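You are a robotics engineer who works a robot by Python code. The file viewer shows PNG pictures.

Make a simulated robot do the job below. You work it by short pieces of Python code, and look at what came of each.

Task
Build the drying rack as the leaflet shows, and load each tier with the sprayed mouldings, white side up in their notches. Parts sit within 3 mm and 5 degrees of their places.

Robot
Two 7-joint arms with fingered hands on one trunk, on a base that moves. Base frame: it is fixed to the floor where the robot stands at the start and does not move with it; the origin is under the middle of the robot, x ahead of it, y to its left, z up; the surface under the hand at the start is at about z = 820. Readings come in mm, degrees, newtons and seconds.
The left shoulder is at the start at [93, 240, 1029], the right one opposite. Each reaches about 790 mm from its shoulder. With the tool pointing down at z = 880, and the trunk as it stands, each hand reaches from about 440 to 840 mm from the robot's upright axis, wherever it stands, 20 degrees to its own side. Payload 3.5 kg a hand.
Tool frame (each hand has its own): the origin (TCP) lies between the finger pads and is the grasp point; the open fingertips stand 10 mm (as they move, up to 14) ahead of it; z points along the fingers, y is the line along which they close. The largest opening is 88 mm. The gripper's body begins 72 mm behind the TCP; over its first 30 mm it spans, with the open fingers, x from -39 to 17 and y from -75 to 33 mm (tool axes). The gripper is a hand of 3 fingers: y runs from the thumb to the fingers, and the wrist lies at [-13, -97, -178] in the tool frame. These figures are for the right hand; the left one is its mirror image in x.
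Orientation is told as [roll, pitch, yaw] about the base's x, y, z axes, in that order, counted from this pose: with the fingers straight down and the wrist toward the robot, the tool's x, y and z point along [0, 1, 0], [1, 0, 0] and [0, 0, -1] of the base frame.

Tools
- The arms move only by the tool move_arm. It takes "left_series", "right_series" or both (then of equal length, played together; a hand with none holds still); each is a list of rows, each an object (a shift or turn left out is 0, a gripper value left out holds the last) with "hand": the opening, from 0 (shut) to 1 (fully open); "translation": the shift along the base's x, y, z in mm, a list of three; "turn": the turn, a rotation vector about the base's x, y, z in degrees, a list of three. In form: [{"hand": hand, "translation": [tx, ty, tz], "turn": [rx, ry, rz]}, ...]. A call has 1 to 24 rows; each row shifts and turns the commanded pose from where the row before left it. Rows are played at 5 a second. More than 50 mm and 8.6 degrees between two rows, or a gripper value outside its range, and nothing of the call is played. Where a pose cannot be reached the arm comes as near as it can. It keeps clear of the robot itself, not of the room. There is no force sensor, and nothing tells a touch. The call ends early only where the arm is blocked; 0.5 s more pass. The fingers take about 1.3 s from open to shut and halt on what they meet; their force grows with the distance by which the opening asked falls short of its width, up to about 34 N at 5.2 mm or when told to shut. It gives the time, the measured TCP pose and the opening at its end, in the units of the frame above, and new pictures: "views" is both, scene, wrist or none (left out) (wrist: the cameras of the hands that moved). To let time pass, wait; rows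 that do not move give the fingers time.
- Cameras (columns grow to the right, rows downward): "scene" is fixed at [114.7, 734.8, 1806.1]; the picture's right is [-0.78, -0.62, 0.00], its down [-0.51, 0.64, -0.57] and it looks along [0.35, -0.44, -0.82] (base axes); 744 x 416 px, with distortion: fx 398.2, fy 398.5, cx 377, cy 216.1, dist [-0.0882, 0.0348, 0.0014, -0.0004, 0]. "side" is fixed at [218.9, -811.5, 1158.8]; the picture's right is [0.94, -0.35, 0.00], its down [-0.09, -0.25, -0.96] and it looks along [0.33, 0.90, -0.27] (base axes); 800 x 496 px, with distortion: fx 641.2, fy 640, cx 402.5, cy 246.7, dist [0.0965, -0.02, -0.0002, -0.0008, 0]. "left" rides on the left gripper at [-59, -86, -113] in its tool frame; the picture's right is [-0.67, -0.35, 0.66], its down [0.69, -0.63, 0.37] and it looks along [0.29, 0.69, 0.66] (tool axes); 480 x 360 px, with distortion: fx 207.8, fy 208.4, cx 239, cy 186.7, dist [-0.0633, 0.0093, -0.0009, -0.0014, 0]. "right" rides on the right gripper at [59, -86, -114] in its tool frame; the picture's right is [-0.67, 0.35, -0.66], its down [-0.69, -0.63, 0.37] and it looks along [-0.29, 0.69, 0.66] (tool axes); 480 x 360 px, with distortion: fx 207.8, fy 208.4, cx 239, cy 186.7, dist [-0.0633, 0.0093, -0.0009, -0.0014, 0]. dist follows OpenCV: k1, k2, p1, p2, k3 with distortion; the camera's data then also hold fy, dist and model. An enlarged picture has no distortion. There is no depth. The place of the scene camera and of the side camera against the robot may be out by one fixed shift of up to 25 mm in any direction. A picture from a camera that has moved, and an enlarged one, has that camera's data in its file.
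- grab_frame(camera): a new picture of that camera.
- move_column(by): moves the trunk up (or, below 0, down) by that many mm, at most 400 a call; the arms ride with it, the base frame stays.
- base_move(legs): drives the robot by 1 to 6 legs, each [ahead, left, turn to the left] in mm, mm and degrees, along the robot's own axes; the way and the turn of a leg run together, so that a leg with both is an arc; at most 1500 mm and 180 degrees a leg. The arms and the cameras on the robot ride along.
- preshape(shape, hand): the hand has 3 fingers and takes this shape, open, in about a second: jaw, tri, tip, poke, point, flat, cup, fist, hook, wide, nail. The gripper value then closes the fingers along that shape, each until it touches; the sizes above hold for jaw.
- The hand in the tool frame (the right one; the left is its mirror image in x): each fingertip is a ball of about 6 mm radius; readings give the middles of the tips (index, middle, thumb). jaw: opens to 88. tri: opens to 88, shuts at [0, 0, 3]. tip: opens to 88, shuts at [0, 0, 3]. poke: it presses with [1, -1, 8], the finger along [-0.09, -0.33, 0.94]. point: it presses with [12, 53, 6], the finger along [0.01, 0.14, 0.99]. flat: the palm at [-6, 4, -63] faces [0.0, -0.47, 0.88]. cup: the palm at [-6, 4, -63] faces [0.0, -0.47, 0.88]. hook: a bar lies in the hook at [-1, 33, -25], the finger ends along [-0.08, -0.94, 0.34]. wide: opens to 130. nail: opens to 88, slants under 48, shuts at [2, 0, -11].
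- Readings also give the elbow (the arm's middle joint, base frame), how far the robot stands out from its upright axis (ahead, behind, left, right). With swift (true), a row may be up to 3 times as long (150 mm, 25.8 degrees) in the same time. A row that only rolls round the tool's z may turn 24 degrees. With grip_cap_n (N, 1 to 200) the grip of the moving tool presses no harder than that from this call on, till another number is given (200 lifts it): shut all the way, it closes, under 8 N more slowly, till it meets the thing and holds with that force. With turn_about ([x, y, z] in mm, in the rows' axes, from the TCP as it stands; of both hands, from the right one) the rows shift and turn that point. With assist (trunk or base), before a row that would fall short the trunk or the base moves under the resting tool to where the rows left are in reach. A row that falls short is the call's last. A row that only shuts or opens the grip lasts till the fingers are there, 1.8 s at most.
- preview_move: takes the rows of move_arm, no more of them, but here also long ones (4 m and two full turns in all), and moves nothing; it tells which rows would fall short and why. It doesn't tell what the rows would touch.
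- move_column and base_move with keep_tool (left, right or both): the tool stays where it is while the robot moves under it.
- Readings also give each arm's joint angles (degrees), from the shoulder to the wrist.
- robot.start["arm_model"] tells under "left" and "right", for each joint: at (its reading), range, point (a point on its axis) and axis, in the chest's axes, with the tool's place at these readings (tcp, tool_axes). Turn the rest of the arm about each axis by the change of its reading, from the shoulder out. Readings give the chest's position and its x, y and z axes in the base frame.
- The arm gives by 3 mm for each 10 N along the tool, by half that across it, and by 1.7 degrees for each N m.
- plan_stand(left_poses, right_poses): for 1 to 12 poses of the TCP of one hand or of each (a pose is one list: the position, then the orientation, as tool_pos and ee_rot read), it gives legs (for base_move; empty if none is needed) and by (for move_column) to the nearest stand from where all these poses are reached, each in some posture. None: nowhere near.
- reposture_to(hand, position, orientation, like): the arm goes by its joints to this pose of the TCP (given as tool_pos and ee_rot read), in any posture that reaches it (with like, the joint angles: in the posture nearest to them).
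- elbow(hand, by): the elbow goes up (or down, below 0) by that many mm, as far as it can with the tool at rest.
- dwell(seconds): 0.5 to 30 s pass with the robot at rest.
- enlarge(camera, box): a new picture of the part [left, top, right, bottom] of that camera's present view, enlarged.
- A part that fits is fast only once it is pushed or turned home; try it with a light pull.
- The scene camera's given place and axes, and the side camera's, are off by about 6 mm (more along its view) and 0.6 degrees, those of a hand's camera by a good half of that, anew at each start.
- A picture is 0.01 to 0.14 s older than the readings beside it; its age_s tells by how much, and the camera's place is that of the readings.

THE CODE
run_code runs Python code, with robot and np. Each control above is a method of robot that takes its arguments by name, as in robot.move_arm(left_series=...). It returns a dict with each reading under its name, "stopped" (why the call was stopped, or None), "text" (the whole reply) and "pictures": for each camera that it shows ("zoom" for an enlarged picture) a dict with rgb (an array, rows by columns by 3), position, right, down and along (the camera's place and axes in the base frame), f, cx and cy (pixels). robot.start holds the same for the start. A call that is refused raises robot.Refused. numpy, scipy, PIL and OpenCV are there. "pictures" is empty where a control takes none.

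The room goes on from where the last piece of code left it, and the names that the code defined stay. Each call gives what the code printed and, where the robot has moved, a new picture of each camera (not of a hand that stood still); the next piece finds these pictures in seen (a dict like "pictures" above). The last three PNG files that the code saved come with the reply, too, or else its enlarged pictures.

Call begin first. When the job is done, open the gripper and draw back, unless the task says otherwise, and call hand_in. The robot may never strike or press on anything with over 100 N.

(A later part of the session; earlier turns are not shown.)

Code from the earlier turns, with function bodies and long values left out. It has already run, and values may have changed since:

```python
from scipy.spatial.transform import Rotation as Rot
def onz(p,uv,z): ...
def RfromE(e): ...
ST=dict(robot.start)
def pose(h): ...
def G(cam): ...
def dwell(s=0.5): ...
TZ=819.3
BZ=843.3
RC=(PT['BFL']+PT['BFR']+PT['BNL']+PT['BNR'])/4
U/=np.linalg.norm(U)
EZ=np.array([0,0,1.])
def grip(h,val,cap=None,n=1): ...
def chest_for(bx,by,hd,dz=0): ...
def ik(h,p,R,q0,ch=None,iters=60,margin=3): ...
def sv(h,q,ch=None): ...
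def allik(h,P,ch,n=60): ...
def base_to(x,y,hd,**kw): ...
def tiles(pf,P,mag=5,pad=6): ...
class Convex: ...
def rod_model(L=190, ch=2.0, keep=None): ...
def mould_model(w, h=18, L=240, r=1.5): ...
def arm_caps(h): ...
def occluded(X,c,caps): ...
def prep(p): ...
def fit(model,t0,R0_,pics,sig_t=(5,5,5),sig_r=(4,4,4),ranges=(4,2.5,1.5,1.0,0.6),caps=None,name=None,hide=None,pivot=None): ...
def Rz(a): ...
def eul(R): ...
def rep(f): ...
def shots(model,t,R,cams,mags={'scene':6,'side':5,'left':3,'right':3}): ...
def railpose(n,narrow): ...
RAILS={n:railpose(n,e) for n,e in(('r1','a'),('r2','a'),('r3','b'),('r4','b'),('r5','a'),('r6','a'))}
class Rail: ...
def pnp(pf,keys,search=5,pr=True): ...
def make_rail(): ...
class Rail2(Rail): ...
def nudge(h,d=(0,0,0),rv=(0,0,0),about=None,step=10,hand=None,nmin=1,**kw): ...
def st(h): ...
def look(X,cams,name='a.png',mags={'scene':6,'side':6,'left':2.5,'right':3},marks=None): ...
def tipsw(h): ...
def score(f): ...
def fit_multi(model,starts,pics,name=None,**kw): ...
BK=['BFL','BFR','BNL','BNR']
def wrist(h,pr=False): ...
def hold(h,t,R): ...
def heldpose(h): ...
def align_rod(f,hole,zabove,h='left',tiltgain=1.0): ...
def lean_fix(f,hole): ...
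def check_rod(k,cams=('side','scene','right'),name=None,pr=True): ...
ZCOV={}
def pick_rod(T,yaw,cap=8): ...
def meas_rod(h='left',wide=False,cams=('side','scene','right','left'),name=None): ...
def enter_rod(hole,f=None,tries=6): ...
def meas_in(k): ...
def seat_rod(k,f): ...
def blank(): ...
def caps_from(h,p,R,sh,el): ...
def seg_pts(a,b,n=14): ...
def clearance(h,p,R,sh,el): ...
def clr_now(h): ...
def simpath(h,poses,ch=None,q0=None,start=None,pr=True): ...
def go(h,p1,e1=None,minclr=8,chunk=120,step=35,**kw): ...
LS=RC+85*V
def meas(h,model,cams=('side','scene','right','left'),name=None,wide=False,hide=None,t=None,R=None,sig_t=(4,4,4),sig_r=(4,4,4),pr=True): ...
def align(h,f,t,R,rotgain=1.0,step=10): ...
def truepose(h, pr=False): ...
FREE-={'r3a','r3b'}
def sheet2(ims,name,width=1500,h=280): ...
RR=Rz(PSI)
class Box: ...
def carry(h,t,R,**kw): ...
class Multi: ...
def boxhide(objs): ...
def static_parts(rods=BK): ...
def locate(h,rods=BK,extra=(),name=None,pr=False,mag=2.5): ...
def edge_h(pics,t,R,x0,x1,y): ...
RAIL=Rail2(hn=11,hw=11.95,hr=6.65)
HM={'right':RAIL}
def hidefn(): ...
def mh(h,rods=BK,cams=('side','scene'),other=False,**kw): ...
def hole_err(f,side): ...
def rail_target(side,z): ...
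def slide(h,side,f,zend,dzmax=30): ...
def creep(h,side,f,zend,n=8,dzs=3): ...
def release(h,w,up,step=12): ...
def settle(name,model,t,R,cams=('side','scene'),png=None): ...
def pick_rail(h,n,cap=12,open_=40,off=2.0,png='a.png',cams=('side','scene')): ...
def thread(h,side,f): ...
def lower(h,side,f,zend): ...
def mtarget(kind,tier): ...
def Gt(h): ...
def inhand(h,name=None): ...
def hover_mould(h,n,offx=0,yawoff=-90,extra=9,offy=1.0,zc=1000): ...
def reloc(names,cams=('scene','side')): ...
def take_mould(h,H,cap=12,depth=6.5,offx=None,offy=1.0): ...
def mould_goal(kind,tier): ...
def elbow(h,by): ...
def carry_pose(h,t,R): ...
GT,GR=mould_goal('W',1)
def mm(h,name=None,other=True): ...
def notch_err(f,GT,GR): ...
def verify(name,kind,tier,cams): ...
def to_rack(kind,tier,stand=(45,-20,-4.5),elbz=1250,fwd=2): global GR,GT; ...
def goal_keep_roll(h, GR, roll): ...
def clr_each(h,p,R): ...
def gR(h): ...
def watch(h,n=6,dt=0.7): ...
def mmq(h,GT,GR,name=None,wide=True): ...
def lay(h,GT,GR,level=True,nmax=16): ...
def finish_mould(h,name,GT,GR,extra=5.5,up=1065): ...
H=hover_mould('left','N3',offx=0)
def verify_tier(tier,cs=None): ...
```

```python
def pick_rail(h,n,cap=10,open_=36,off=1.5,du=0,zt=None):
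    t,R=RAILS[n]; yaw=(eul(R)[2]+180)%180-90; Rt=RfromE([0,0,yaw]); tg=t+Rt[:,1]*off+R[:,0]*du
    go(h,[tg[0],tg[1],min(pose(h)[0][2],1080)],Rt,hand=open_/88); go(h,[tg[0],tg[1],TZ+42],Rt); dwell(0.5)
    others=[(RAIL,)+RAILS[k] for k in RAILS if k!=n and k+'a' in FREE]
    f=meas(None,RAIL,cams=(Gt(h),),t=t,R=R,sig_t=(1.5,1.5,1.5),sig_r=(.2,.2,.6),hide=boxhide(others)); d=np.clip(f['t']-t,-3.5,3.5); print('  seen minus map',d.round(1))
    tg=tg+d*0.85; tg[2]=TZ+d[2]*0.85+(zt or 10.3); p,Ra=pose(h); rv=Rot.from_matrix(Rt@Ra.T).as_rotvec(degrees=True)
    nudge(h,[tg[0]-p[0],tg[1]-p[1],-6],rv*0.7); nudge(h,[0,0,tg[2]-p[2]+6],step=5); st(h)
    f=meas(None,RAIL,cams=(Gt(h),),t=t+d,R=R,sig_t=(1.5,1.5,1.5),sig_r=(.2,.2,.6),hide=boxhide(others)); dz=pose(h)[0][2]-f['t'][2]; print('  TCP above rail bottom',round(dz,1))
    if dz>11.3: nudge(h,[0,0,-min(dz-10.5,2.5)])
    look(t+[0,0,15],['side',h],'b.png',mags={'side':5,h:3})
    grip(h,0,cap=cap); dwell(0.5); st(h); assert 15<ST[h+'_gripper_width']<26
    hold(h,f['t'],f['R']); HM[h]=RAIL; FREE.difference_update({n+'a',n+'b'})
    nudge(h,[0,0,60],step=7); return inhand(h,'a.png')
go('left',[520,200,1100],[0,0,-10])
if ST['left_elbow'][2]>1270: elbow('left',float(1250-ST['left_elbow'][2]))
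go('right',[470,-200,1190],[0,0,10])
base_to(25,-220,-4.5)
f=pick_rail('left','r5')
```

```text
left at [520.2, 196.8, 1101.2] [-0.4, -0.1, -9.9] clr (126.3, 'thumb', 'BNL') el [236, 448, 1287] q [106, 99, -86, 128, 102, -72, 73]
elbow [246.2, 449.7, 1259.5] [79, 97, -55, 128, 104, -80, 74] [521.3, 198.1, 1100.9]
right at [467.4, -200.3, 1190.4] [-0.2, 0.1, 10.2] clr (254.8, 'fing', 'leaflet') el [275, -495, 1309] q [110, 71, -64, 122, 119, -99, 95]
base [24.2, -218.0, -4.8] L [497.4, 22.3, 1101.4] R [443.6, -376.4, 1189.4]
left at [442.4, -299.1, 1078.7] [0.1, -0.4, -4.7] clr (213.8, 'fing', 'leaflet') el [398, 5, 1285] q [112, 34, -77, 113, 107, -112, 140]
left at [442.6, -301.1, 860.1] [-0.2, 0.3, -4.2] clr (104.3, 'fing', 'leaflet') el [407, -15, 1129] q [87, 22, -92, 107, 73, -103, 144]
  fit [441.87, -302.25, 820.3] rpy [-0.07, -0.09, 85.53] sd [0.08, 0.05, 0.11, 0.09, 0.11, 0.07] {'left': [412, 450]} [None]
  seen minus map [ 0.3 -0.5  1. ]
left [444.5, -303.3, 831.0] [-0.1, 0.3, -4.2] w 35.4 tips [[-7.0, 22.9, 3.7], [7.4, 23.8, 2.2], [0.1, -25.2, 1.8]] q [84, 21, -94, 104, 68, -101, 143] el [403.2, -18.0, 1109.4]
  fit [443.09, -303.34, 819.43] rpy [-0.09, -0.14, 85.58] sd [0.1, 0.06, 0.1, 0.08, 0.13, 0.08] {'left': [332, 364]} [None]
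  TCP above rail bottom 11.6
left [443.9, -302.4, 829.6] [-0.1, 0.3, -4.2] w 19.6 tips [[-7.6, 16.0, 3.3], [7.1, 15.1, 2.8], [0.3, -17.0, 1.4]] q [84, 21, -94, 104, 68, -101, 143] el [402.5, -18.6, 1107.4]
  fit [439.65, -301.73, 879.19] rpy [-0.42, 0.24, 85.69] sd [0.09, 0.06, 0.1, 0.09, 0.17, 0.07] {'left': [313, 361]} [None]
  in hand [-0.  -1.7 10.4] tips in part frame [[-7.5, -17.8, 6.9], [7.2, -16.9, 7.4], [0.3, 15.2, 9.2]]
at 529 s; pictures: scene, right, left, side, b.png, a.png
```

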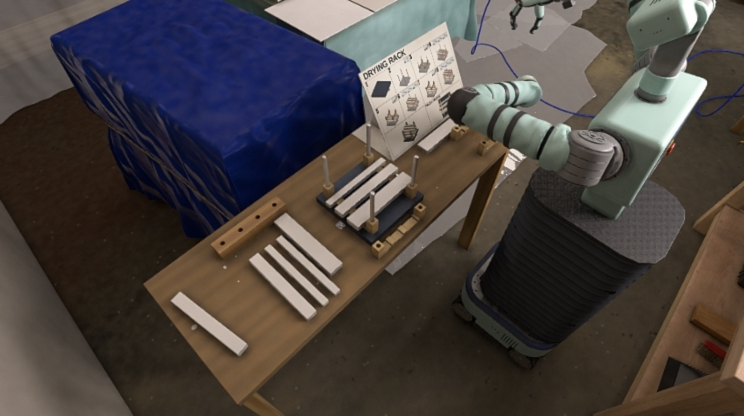

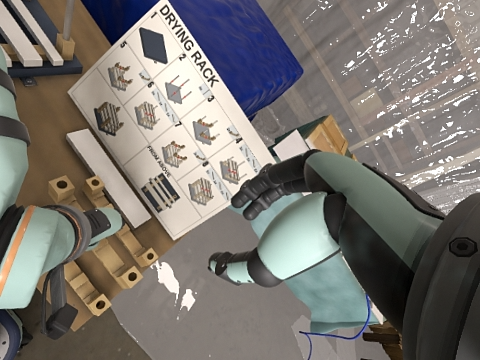

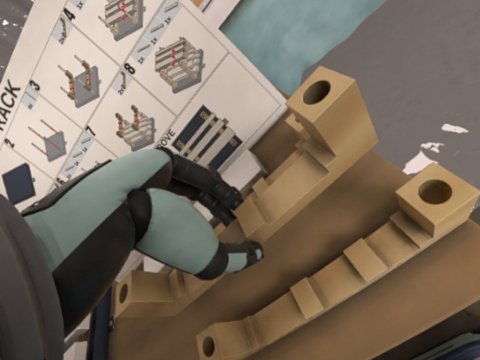

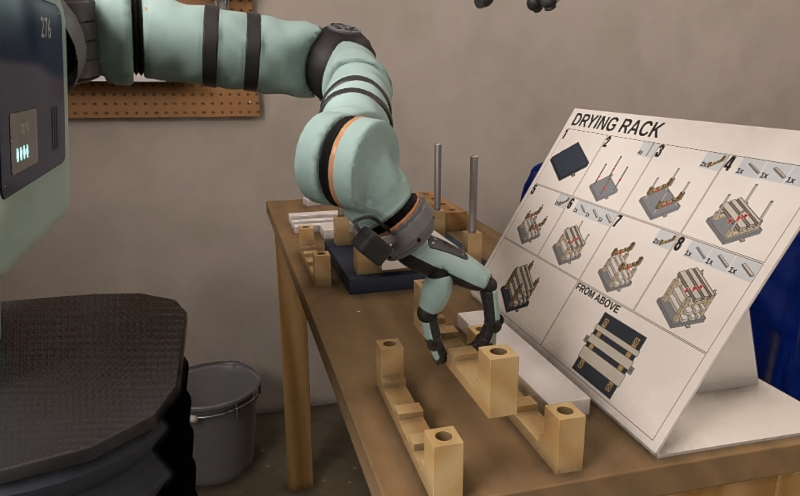

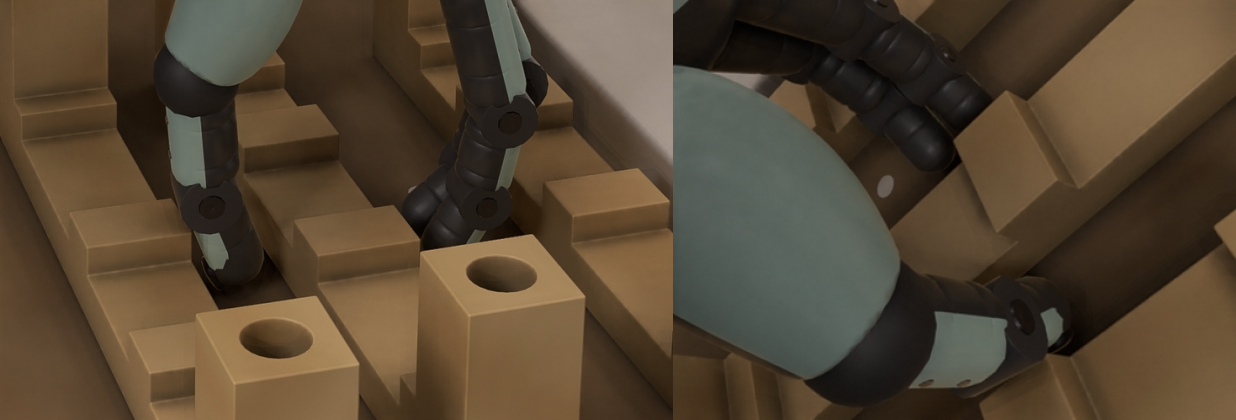

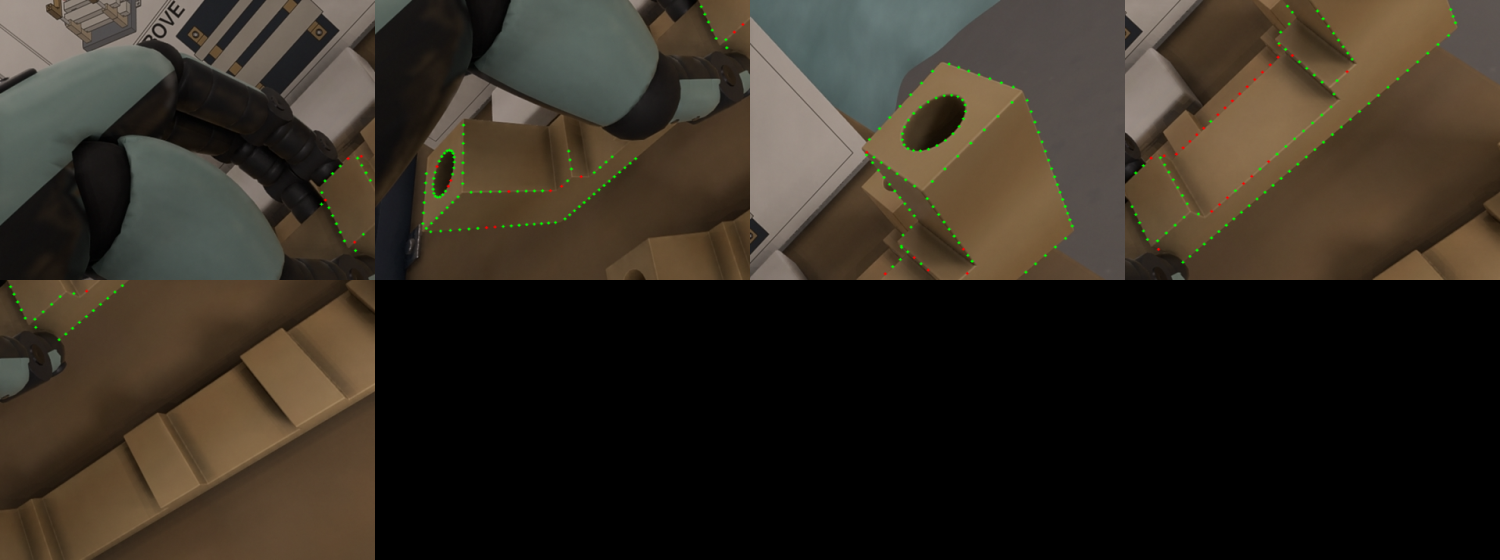

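```python
p,_=pose('left'); go('left',[p[0],p[1],1060],step=25)
for k in BK: check_rod(k,cams=('side','scene'))
go('left',[500,-90,1062],[0,0,-55],step=22)
if ST['left_elbow'][2]>1220: elbow('left',float(1190-ST['left_elbow'][2]))
base_to(55,40,-4.5)
carry('left',rail_target('L',1032),RR,step=20); dwell(0.5)
inhand('left'); f=mh('left',name='a.png'); print(hole_err(f,'L'))
```

```text
left at [443.0, -302.1, 1060.7] [-0.1, 0.3, -4.2] clr (203.6, 'fing', 'leaflet') el [398, 1, 1272] q [110, 33, -78, 113, 105, -111, 141]
BFL top-hole [0.03, 0.26, 170.09] foot [0.07, 0.35] {'side': [91, 103], 'scene': [98, 110]}
BFR top-hole [-0.03, 0.13, 170.22] foot [0.12, 0.37] {'side': [76, 118], 'scene': [77, 106]}
BNL top-hole [-0.06, 0.27, 170.22] foot [-0.08, 0.11] {'side': [139, 142], 'scene': [90, 110]}
BNR top-hole [-0.05, 0.26, 170.62] foot [-0.08, -0.08] {'side': [128, 131], 'scene': [105, 110]}
left at [500.6, -90.4, 1060.6] [-0.1, 0.0, -55.3] clr (163.4, 'thumb', 'BNR') el [306, 239, 1184] q [70, 75, -46, 119, 111, -75, 31]
base [54.5, 36.4, -4.6] L [529.6, 167.4, 1060.7] R [472.4, -116.8, 1190.9]
left at [572.1, 256.8, 1042.5] [0.1, 0.3, -94.3] clr (88.5, 'fing', 'BFL') el [343, 492, 1159] q [65, 70, -40, 89, 147, -100, -26]
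  fit [571.96, 258.26, 1032.27] rpy [1.4, 0.22, -5.84] sd [0.06, 0.09, 0.11, 0.17, 0.09, 0.07] {'left': [320, 351]} [None]
  in hand [-0.1 -1.6 10.4] tips in part frame [[-7.3, -16.6, 7.4], [7.6, -16.4, 7.9], [0.5, 15.4, 8.3]]
  fit [570.06, 257.31, 1031.38] rpy [1.34, 0.31, -5.91] sd [0.05, 0.08, 0.04, 0.13, 0.03, 0.04] {'side': [265, 363], 'scene': [190, 306], 'left': [243, 346]} [None, None, 1332]
[[  -0.3   -3.2 1030.9]
 [  -0.2    1.3 1031.9]]
at 540 s; pictures: scene, right, left, side, a.png
```

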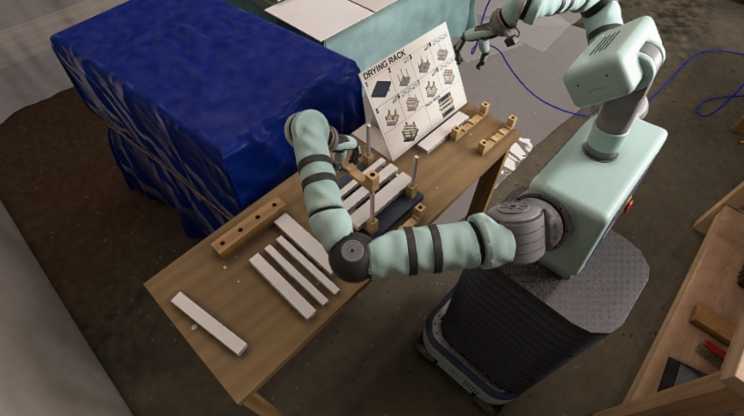

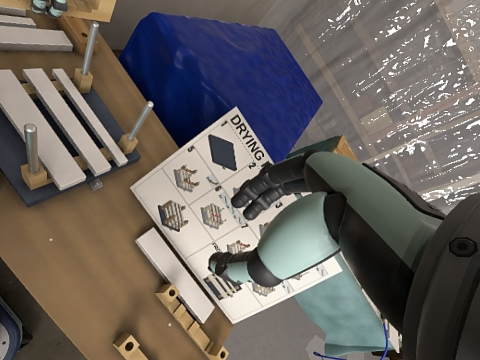

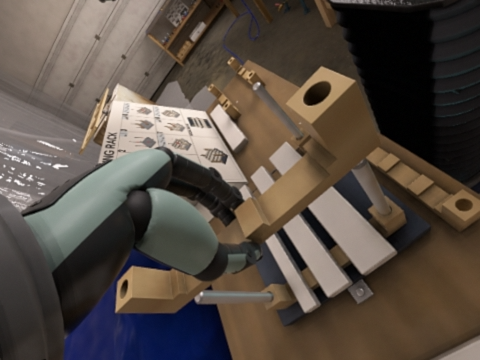

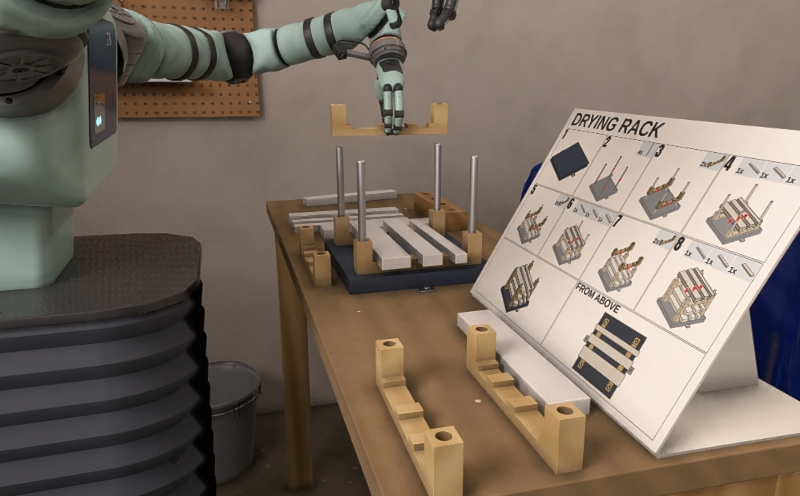

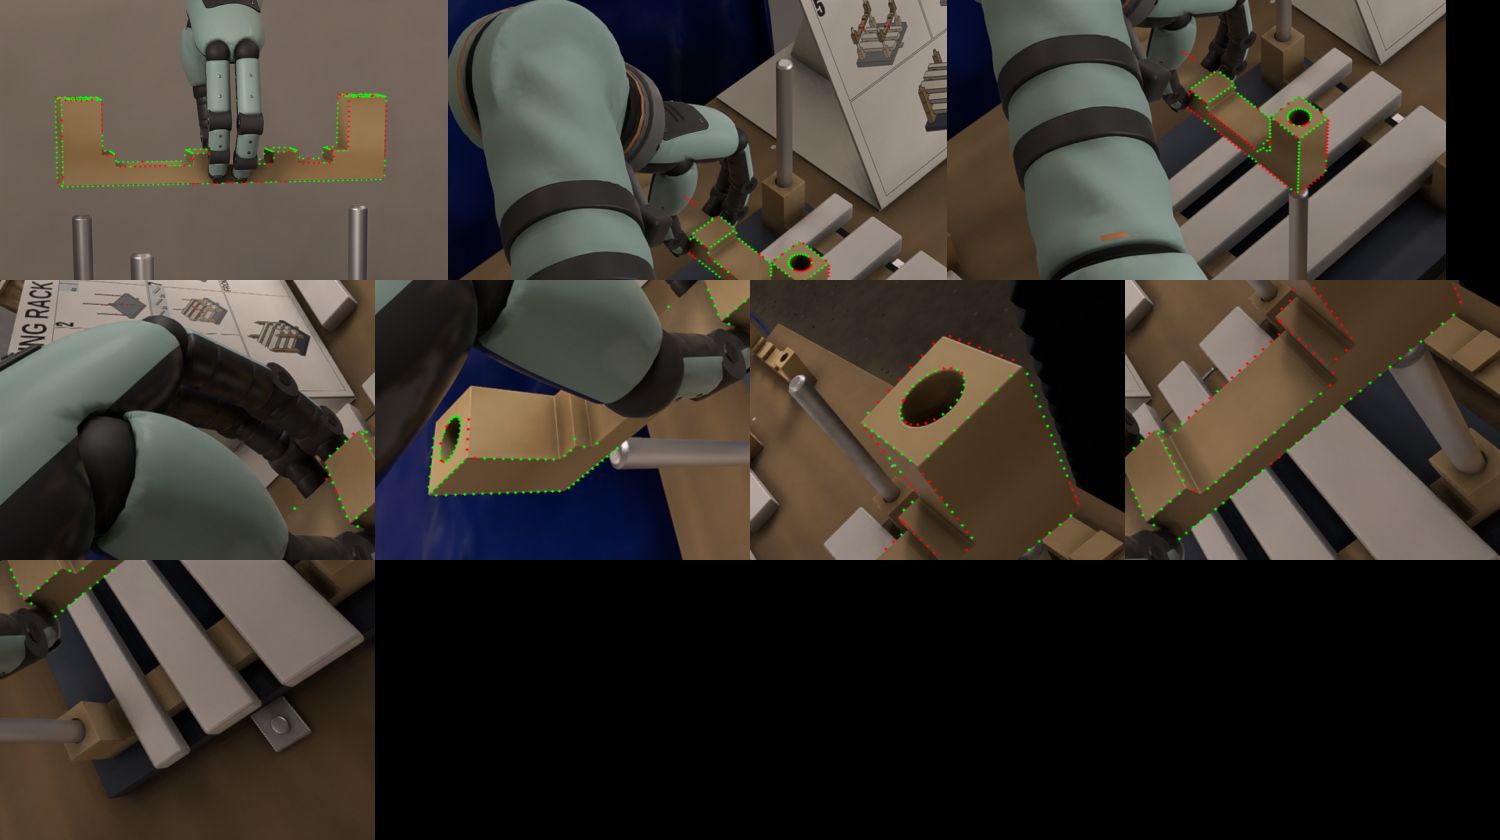

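```python
f=thread('left','L',f)
f=lower('left','L',f,BZ+50); st('left')
look(LS+[0,0,65],['side','scene','left'],mags={'side':4,'scene':6,'left':1.5})
```

```text
fit [569.83, 258.6, 1020.68] rpy [-0.27, 0.06, -4.17] sd [0.05, 0.08, 0.04, 0.14, 0.03, 0.04] {'side': [256, 361], 'scene': [156, 313], 'left': [262, 364]} [None, None, 1617]
  fit [570.31, 258.07, 1017.06] rpy [-0.27, 0.08, -4.13] sd [0.05, 0.08, 0.04, 0.15, 0.03, 0.04] {'side': [260, 363], 'scene': [113, 315], 'left': [244, 353]} [None, None, 1075]
   holes [[0.2, 0.3, 1016.9], [-0.2, -0.7, 1017.2]]
  fit [570.67, 258.54, 1007.76] rpy [-0.37, 0.03, -4.22] sd [0.05, 0.08, 0.04, 0.14, 0.03, 0.04] {'side': [267, 363], 'scene': [165, 311], 'left': [254, 351]} [None, None, 979]
   went 9.3 pitch 0.03
   z 986.5 asked 22.0 went 21.2 off [0.1, -0.2] rpy [-0.51, -0.06, 0.3] (70.9, 'fing', 'BFL') {'side': 254, 'scene': 186, 'left': 258}
   z 964.1 asked 22.0 went 22.5 off [-0.2, -0.7] rpy [0.1, 0.68, 0.05] (63.7, 'palm', 'BFL') {'side': 256, 'scene': 116, 'left': 277}
   z 942.1 asked 22.0 went 21.9 off [0.0, 0.3] rpy [-0.02, -0.47, -0.13] (57.3, 'palm', 'BFL') {'side': 218, 'scene': 96, 'left': 231}
   z 920.4 asked 22.0 went 21.7 off [0.4, 0.6] rpy [0.0, -0.13, -0.01] (53.9, 'palm', 'BFL') {'side': 153, 'scene': 127, 'left': 204}
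   z 904.7 asked 15.1 went 15.7 off [-0.3, 0.1] rpy [-0.06, -0.18, -0.07] (54.6, 'palm', 'BFL') {'side': 163, 'scene': 119, 'left': 255}
   z 901.3 asked 4.0 went 3.4 off [-0.2, 0.7] rpy [0.58, -0.34, 0.31] (53.8, 'flange', 'BFL') {'side': 181, 'scene': 124, 'left': 215}
   z 897.4 asked 4.0 went 3.9 off [-0.3, 0.2] rpy [0.47, -0.18, 0.39] (53.0, 'palm', 'BFL') {'side': 177, 'scene': 116, 'left': 182}
   z 893.7 asked 4.0 went 3.7 off [-0.1, 0.0] rpy [0.43, -0.24, 0.18] (51.9, 'flange', 'BFL') {'side': 188, 'scene': 137, 'left': 179}
left [573.0, 257.2, 903.8] [0.4, -0.5, -93.5] w 20.6 tips [[-6.7, 15.1, 3.3], [6.0, 15.2, 3.5], [-0.4, -16.6, 2.5]] q [49, 62, -40, 86, 132, -88, -40] el [329.4, 483.5, 1087.0]
at 553 s; pictures: scene, left, side, a.png
```

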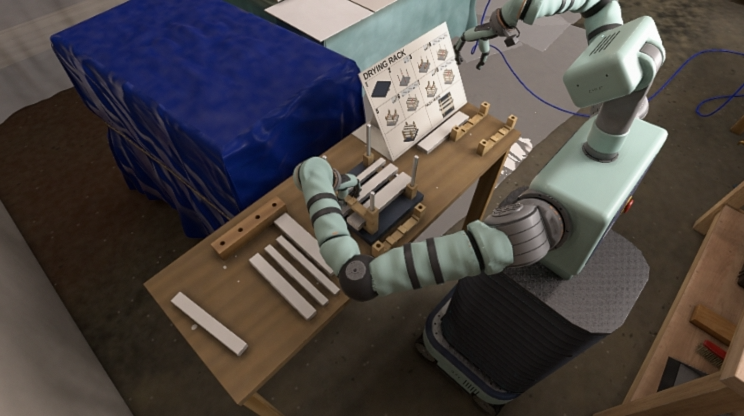

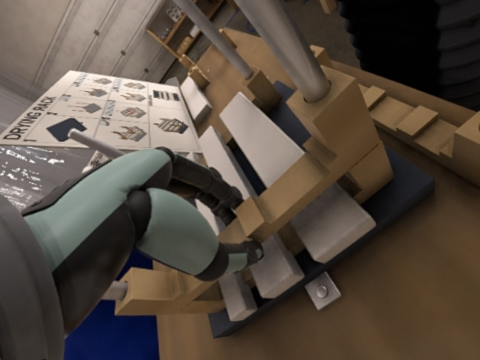

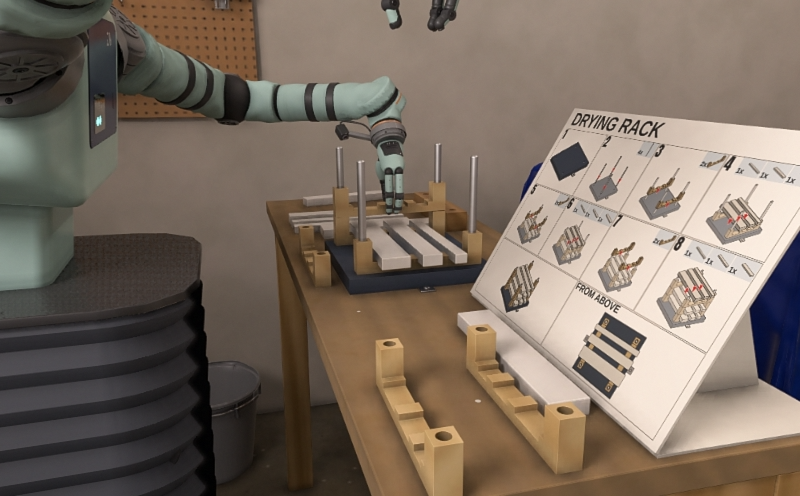

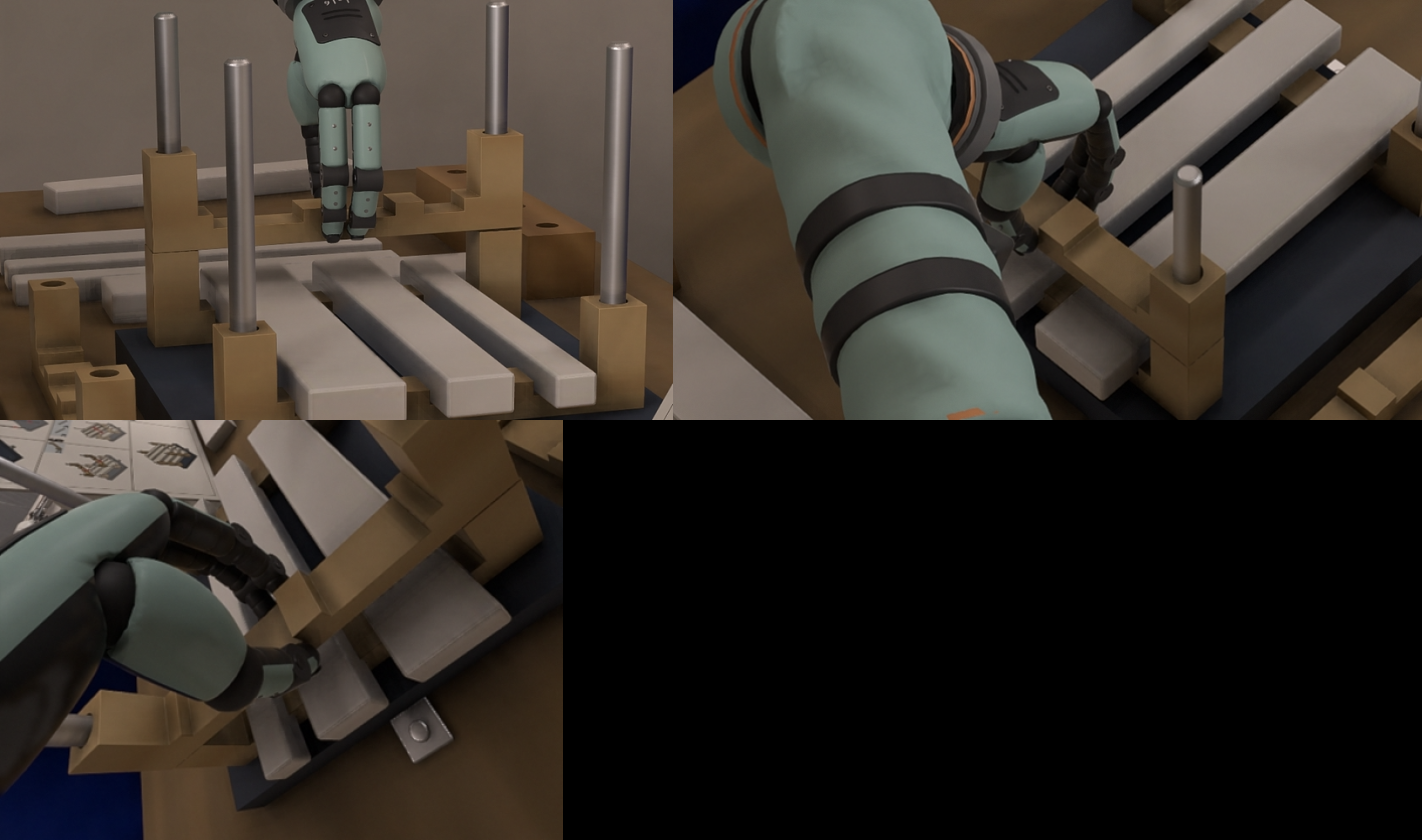

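```python
release('left',38,1075)
go('left',[500,500,1120],[0,0,-45])
settle('L2',RAIL,rail_target('L',BZ+50),RR,cams=('side','scene',locate('left'))); ZCOV['BFL']=ZCOV['BNL']=BZ+100
def rerail(n,cams=('side','scene')):
    t,R=RAILS[n]; f=meas(None,RAIL,cams=cams,t=t,R=R,sig_t=(3,3,.05),sig_r=(.05,.05,3),hide=boxhide([(RAIL,)+RAILS[k] for k in RAILS if k!=n and k+'a' in FREE]),pr=False); print(n,'moved',(f['t']-t).round(1),eul(f['R']).round(1),f['st']); RAILS[n]=(f['t'],f['R'])
rerail('r4');rerail('r6')
for b in((20,60,-4.5),(20,130,-4.5),(20,200,-4.5)):
    ch=chest_for(*b); print(b); simpath('right',[[420,-250,1080,0,0,-5],[394,-307,1060,0,0,-5.5],[394,-307,830,0,0,-5.5]],ch)
blank()
```

```text
left at [571.3, 257.5, 1074.9] [0.4, -0.5, -93.5] clr (110.0, 'fing', 'BFL') el [346, 490, 1171] q [68, 71, -40, 88, 151, -103, -23]
left at [500.0, 500.7, 1119.5] [-0.1, -0.3, -45.3] clr (235.0, 'fing', 'BNL') el [152, 542, 1296] q [55, 119, -52, 92, 165, -75, -33]
  fit [570.38, 257.81, 893.32] rpy [-0.21, 0.04, -4.29] sd [0.06, 0.06, 0.06, 0.13, 0.04, 0.04] {'side': [241, 345], 'scene': [421, 579], 'left': [223, 351]} [None, None, 1470]
L2 error (fwd,left,up) [0.1, -0.57, 0.02] deg [-0.21, 0.06, 0.16]
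r4 moved [ 0.1  0.1 -0.1] [  0.   -0.  -95.5] {'side': [331, 402], 'scene': [268, 369]}
r6 moved [ 0.1 -0.  -0. ] [-0.   0.  85.6] {'side': [312, 432], 'scene': [246, 370]}
(20, 60, -4.5)
   [420, -250, 1080] -5 err 0 marg 8 clr 237 fing leaflet [86, 99, -66, 136, 98, -81, 88] el [127, -465, 1266]
   [394, -307, 1060] -5 err 0 marg 7 clr 240 fing leaflet [80, 112, -69, 137, 94, -66, 74] el [59, -467, 1277]
   [394, -307, 830] -5 err 0 marg 6 clr 108 fore table [52, 90, -83, 127, 34, -52, 103] el [135, -477, 1178]
(20, 130, -4.5)
   [420, -250, 1080] -5 err 0 marg 12 clr 222 fing BNR [81, 109, -66, 130, 100, -68, 68] el [74, -398, 1274]
   [394, -307, 1060] -5 err 0 marg 15 clr 240 fing leaflet [77, 119, -72, 128, 100, -55, 53] el [25, -391, 1286]
   [394, -307, 830] -5 err 0 marg 15 clr 108 fore table [53, 97, -87, 119, 32, -35, 93] el [111, -410, 1203]
(20, 200, -4.5)
   [420, -250, 1080] -5 err 0 marg 15 clr 193 fing BNR [78, 115, -70, 121, 106, -59, 48] el [45, -325, 1281]
   [394, -307, 1060] -5 err 0 marg 24 clr 240 fing leaflet [75, 121, -76, 116, 110, -49, 31] el [14, -318, 1288]
   [394, -307, 830] -5 err 0 marg 26 clr 108 fore table [53, 100, -89, 108, 37, -19, 78] el [98, -341, 1214]
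at 561 s; pictures: scene, left, side, a.png
```

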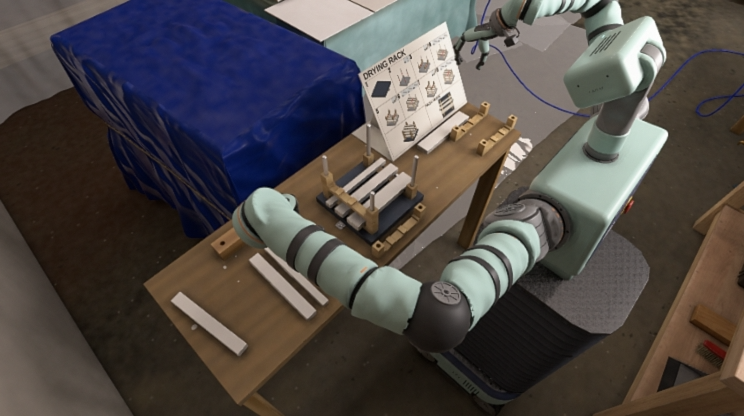

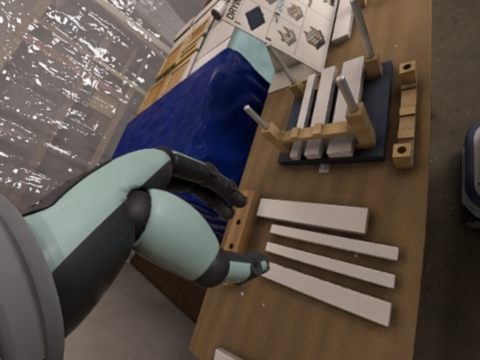

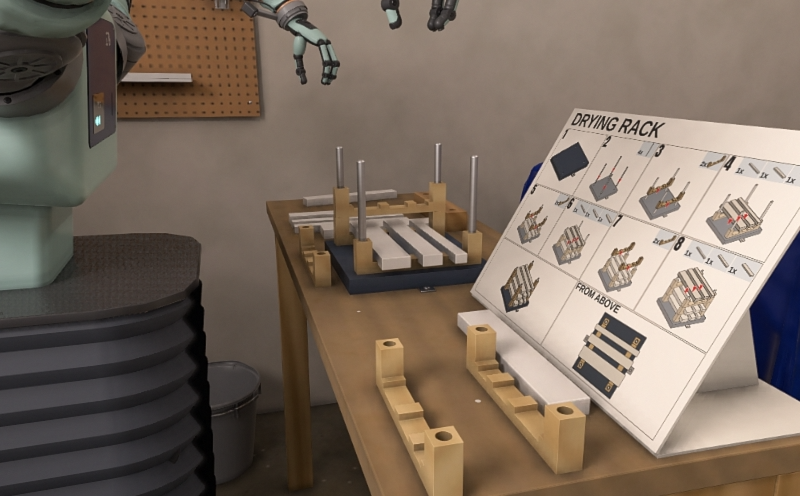

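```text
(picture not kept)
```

```python
base_to(18,100,-4.5)
go('right',[440,-180,1100],[0,0,0]); 
if ST['right_elbow'][2]>1220: elbow('right',float(1190-ST['right_elbow'][2]))
f=pick_rail('right','r4',open_=40)
```

```text
base [19.2, 100.9, -4.7] L [463.2, 565.5, 1117.4] R [435.6, -49.9, 1189.8]
right at [440.6, -182.9, 1102.2] [0.1, 0.3, 0.0] clr (234.6, 'fing', 'leaflet') el [155, -418, 1266] q [90, 92, -64, 130, 103, -84, 85]
elbow [181.6, -418.9, 1195.1] [62, 81, -30, 129, 107, -104, 89] [440.4, -182.8, 1101.9]
right at [393.8, -306.3, 1078.8] [0.0, -0.4, -5.6] clr (255.4, 'fing', 'leaflet') el [29, -394, 1338] q [31, 126, -26, 129, 104, -46, 56]
right at [396.4, -307.4, 860.4] [0.1, 0.1, -5.5] clr (136.2, 'fore', 'table') el [74, -444, 1157] q [15, 91, -35, 124, 52, -51, 77]
  fit [394.98, -307.77, 819.22] rpy [0.06, -0.19, -95.54] sd [0.09, 0.06, 0.12, 0.09, 0.12, 0.07] {'right': [398, 447]} [None]
  seen minus map [ 1.  -0.7  0. ]
right [396.7, -307.8, 830.3] [0.1, 0.2, -5.5] w 39.1 tips [[7.1, 25.7, 3.6], [-6.9, 25.8, 2.7], [0.9, -25.5, 2.4]] q [14, 86, -36, 121, 48, -51, 76] el [70.2, -445.1, 1128.3]
  fit [395.35, -307.97, 818.9] rpy [0.01, -0.11, -95.52] sd [0.1, 0.06, 0.1, 0.08, 0.13, 0.08] {'right': [345, 377]} [None]
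  TCP above rail bottom 11.4
right [397.1, -308.0, 830.0] [0.1, 0.1, -5.5] w 20.0 tips [[7.8, 15.2, 3.6], [-7.1, 15.1, 2.6], [-0.4, -18.4, 2.7]] q [14, 86, -36, 121, 48, -51, 76] el [70.2, -445.1, 1128.3]
  fit [396.35, -308.72, 877.55] rpy [0.23, 0.59, -95.12] sd [0.09, 0.06, 0.11, 0.08, 0.18, 0.07] {'right': [316, 355]} [None]
  in hand [-0.2 -1.2 11. ] tips in part frame [[-7.4, 15.0, 9.0], [7.9, 14.4, 7.9], [-0.5, -16.1, 9.6]]
at 578 s; pictures: scene, right, left, side, b.png, a.png
```

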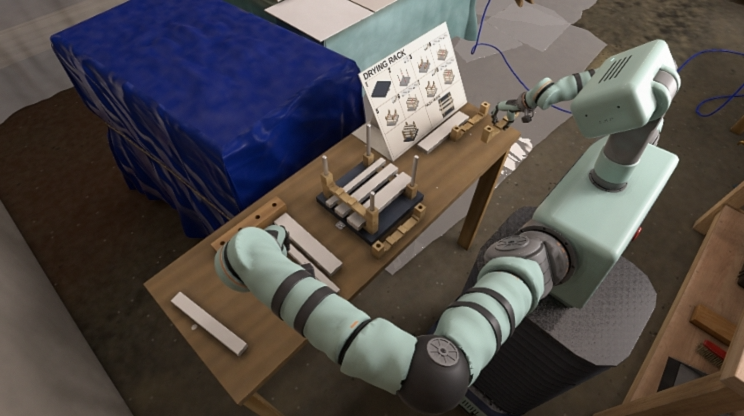

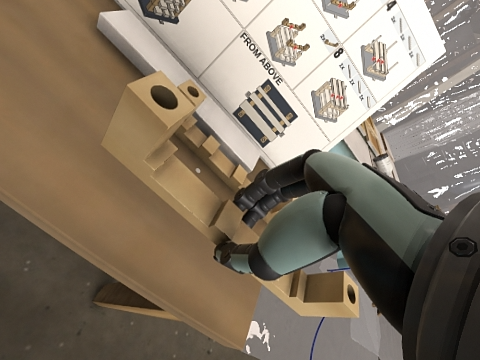

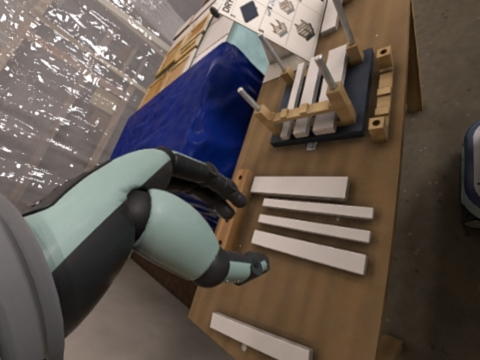

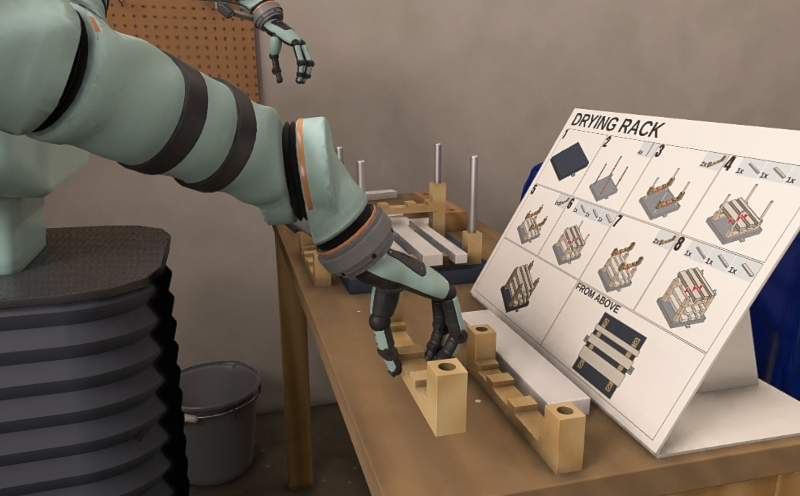

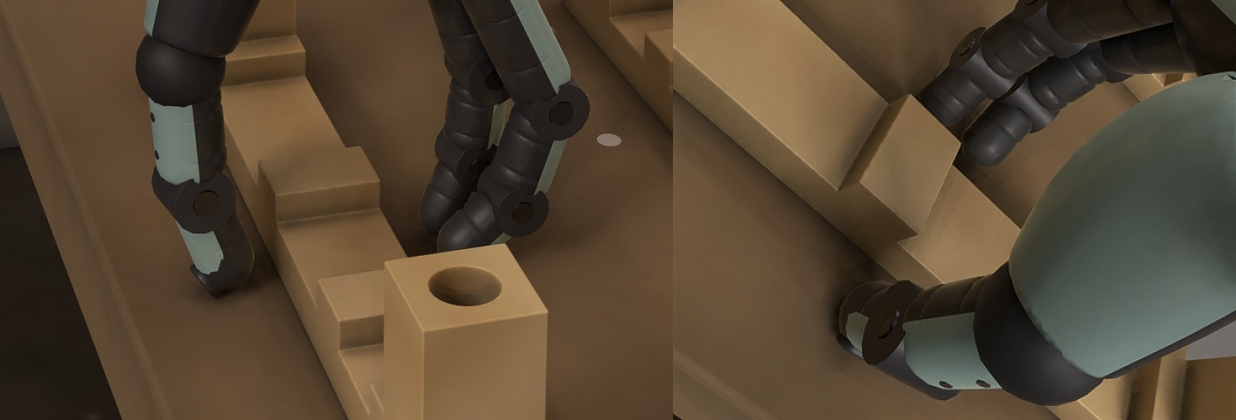

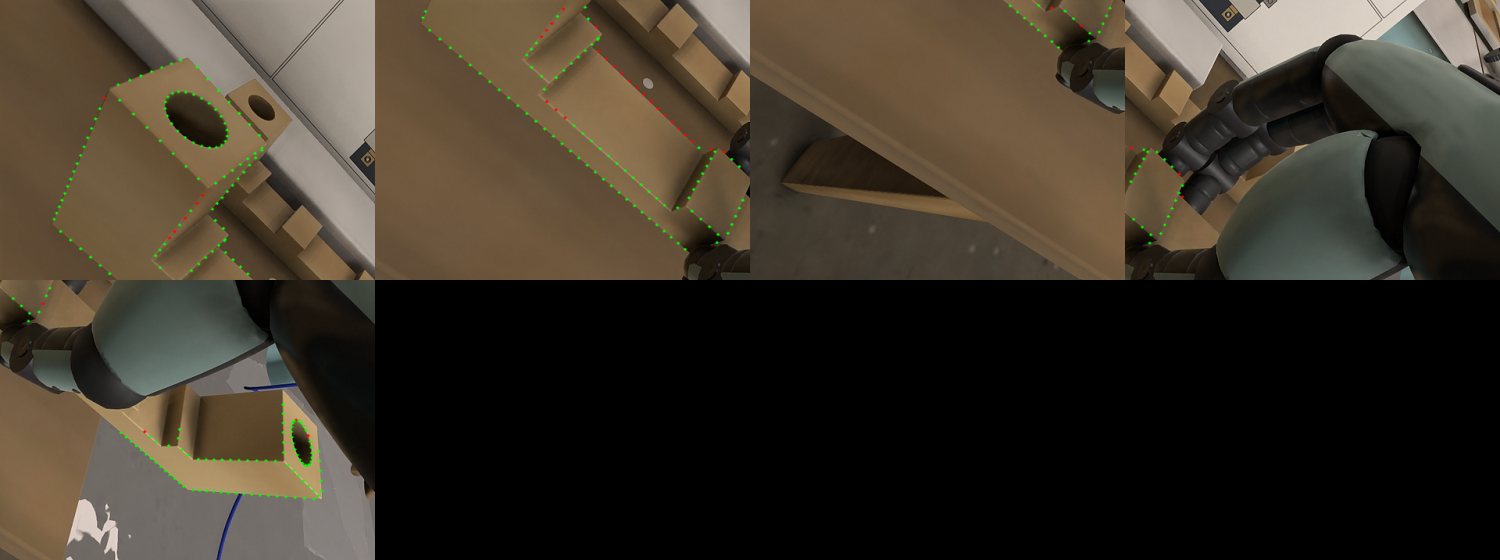

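```python
p,_=pose('right'); go('right',[p[0],p[1],930],step=20)
go('right',[490,-110,960],[0,0,0],step=22); go('right',[490,-110,1055],[0,0,5],step=22)
go('left',[470,560,1120],[0,0,-35])
carry('right',rail_target('R',1032),RR,step=20); dwell(0.5)
inhand('right'); f=mh('right',name='a.png'); print(hole_err(f,'R'))
```

```text
right at [396.8, -307.8, 930.7] [0.1, 0.1, -5.5] clr (178.7, 'fing', 'leaflet') el [67, -440, 1220] q [18, 103, -31, 129, 66, -50, 75]
right at [490.3, -109.7, 958.8] [-0.3, -0.1, 0.0] clr (125.7, 'fing', 'leaflet') el [250, -367, 1094] q [57, 58, -47, 123, 76, -102, 96]
right at [490.6, -109.2, 1055.0] [0.1, -0.1, 5.0] clr (173.5, 'fing', 'leaflet') el [258, -374, 1153] q [69, 64, -42, 122, 94, -105, 91]
left at [470.4, 559.3, 1120.6] [0.2, -0.2, -35.1] clr (287.1, 'fing', 'BNL') el [110, 604, 1303] q [53, 121, -51, 96, 158, -67, -24]
right at [556.6, 90.7, 1042.1] [-0.6, 0.3, 85.4] clr (90.6, 'fing', 'BFR') el [358, -185, 1118] q [80, 23, -38, 72, 116, -101, -3]
  fit [557.34, 87.72, 1032.76] rpy [-1.53, 0.85, -4.1] sd [0.06, 0.09, 0.1, 0.21, 0.09, 0.07] {'right': [329, 358]} [None]
  in hand [-0.  -1.8 11.6] tips in part frame [[-7.3, 15.5, 7.8], [6.7, 15.7, 8.0], [-0.6, -15.8, 9.9]]
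  fit [555.81, 88.01, 1031.91] rpy [-1.7, 0.99, -4.0] sd [0.05, 0.07, 0.04, 0.11, 0.03, 0.04] {'side': [255, 417], 'scene': [302, 554], 'right': [225, 362]} [None, None, 973]
[[  -1.1   -0.3 1030.4]
 [  -1.5   -1.7 1033.4]]
at 590 s; pictures: scene, right, left, side, a.png
```

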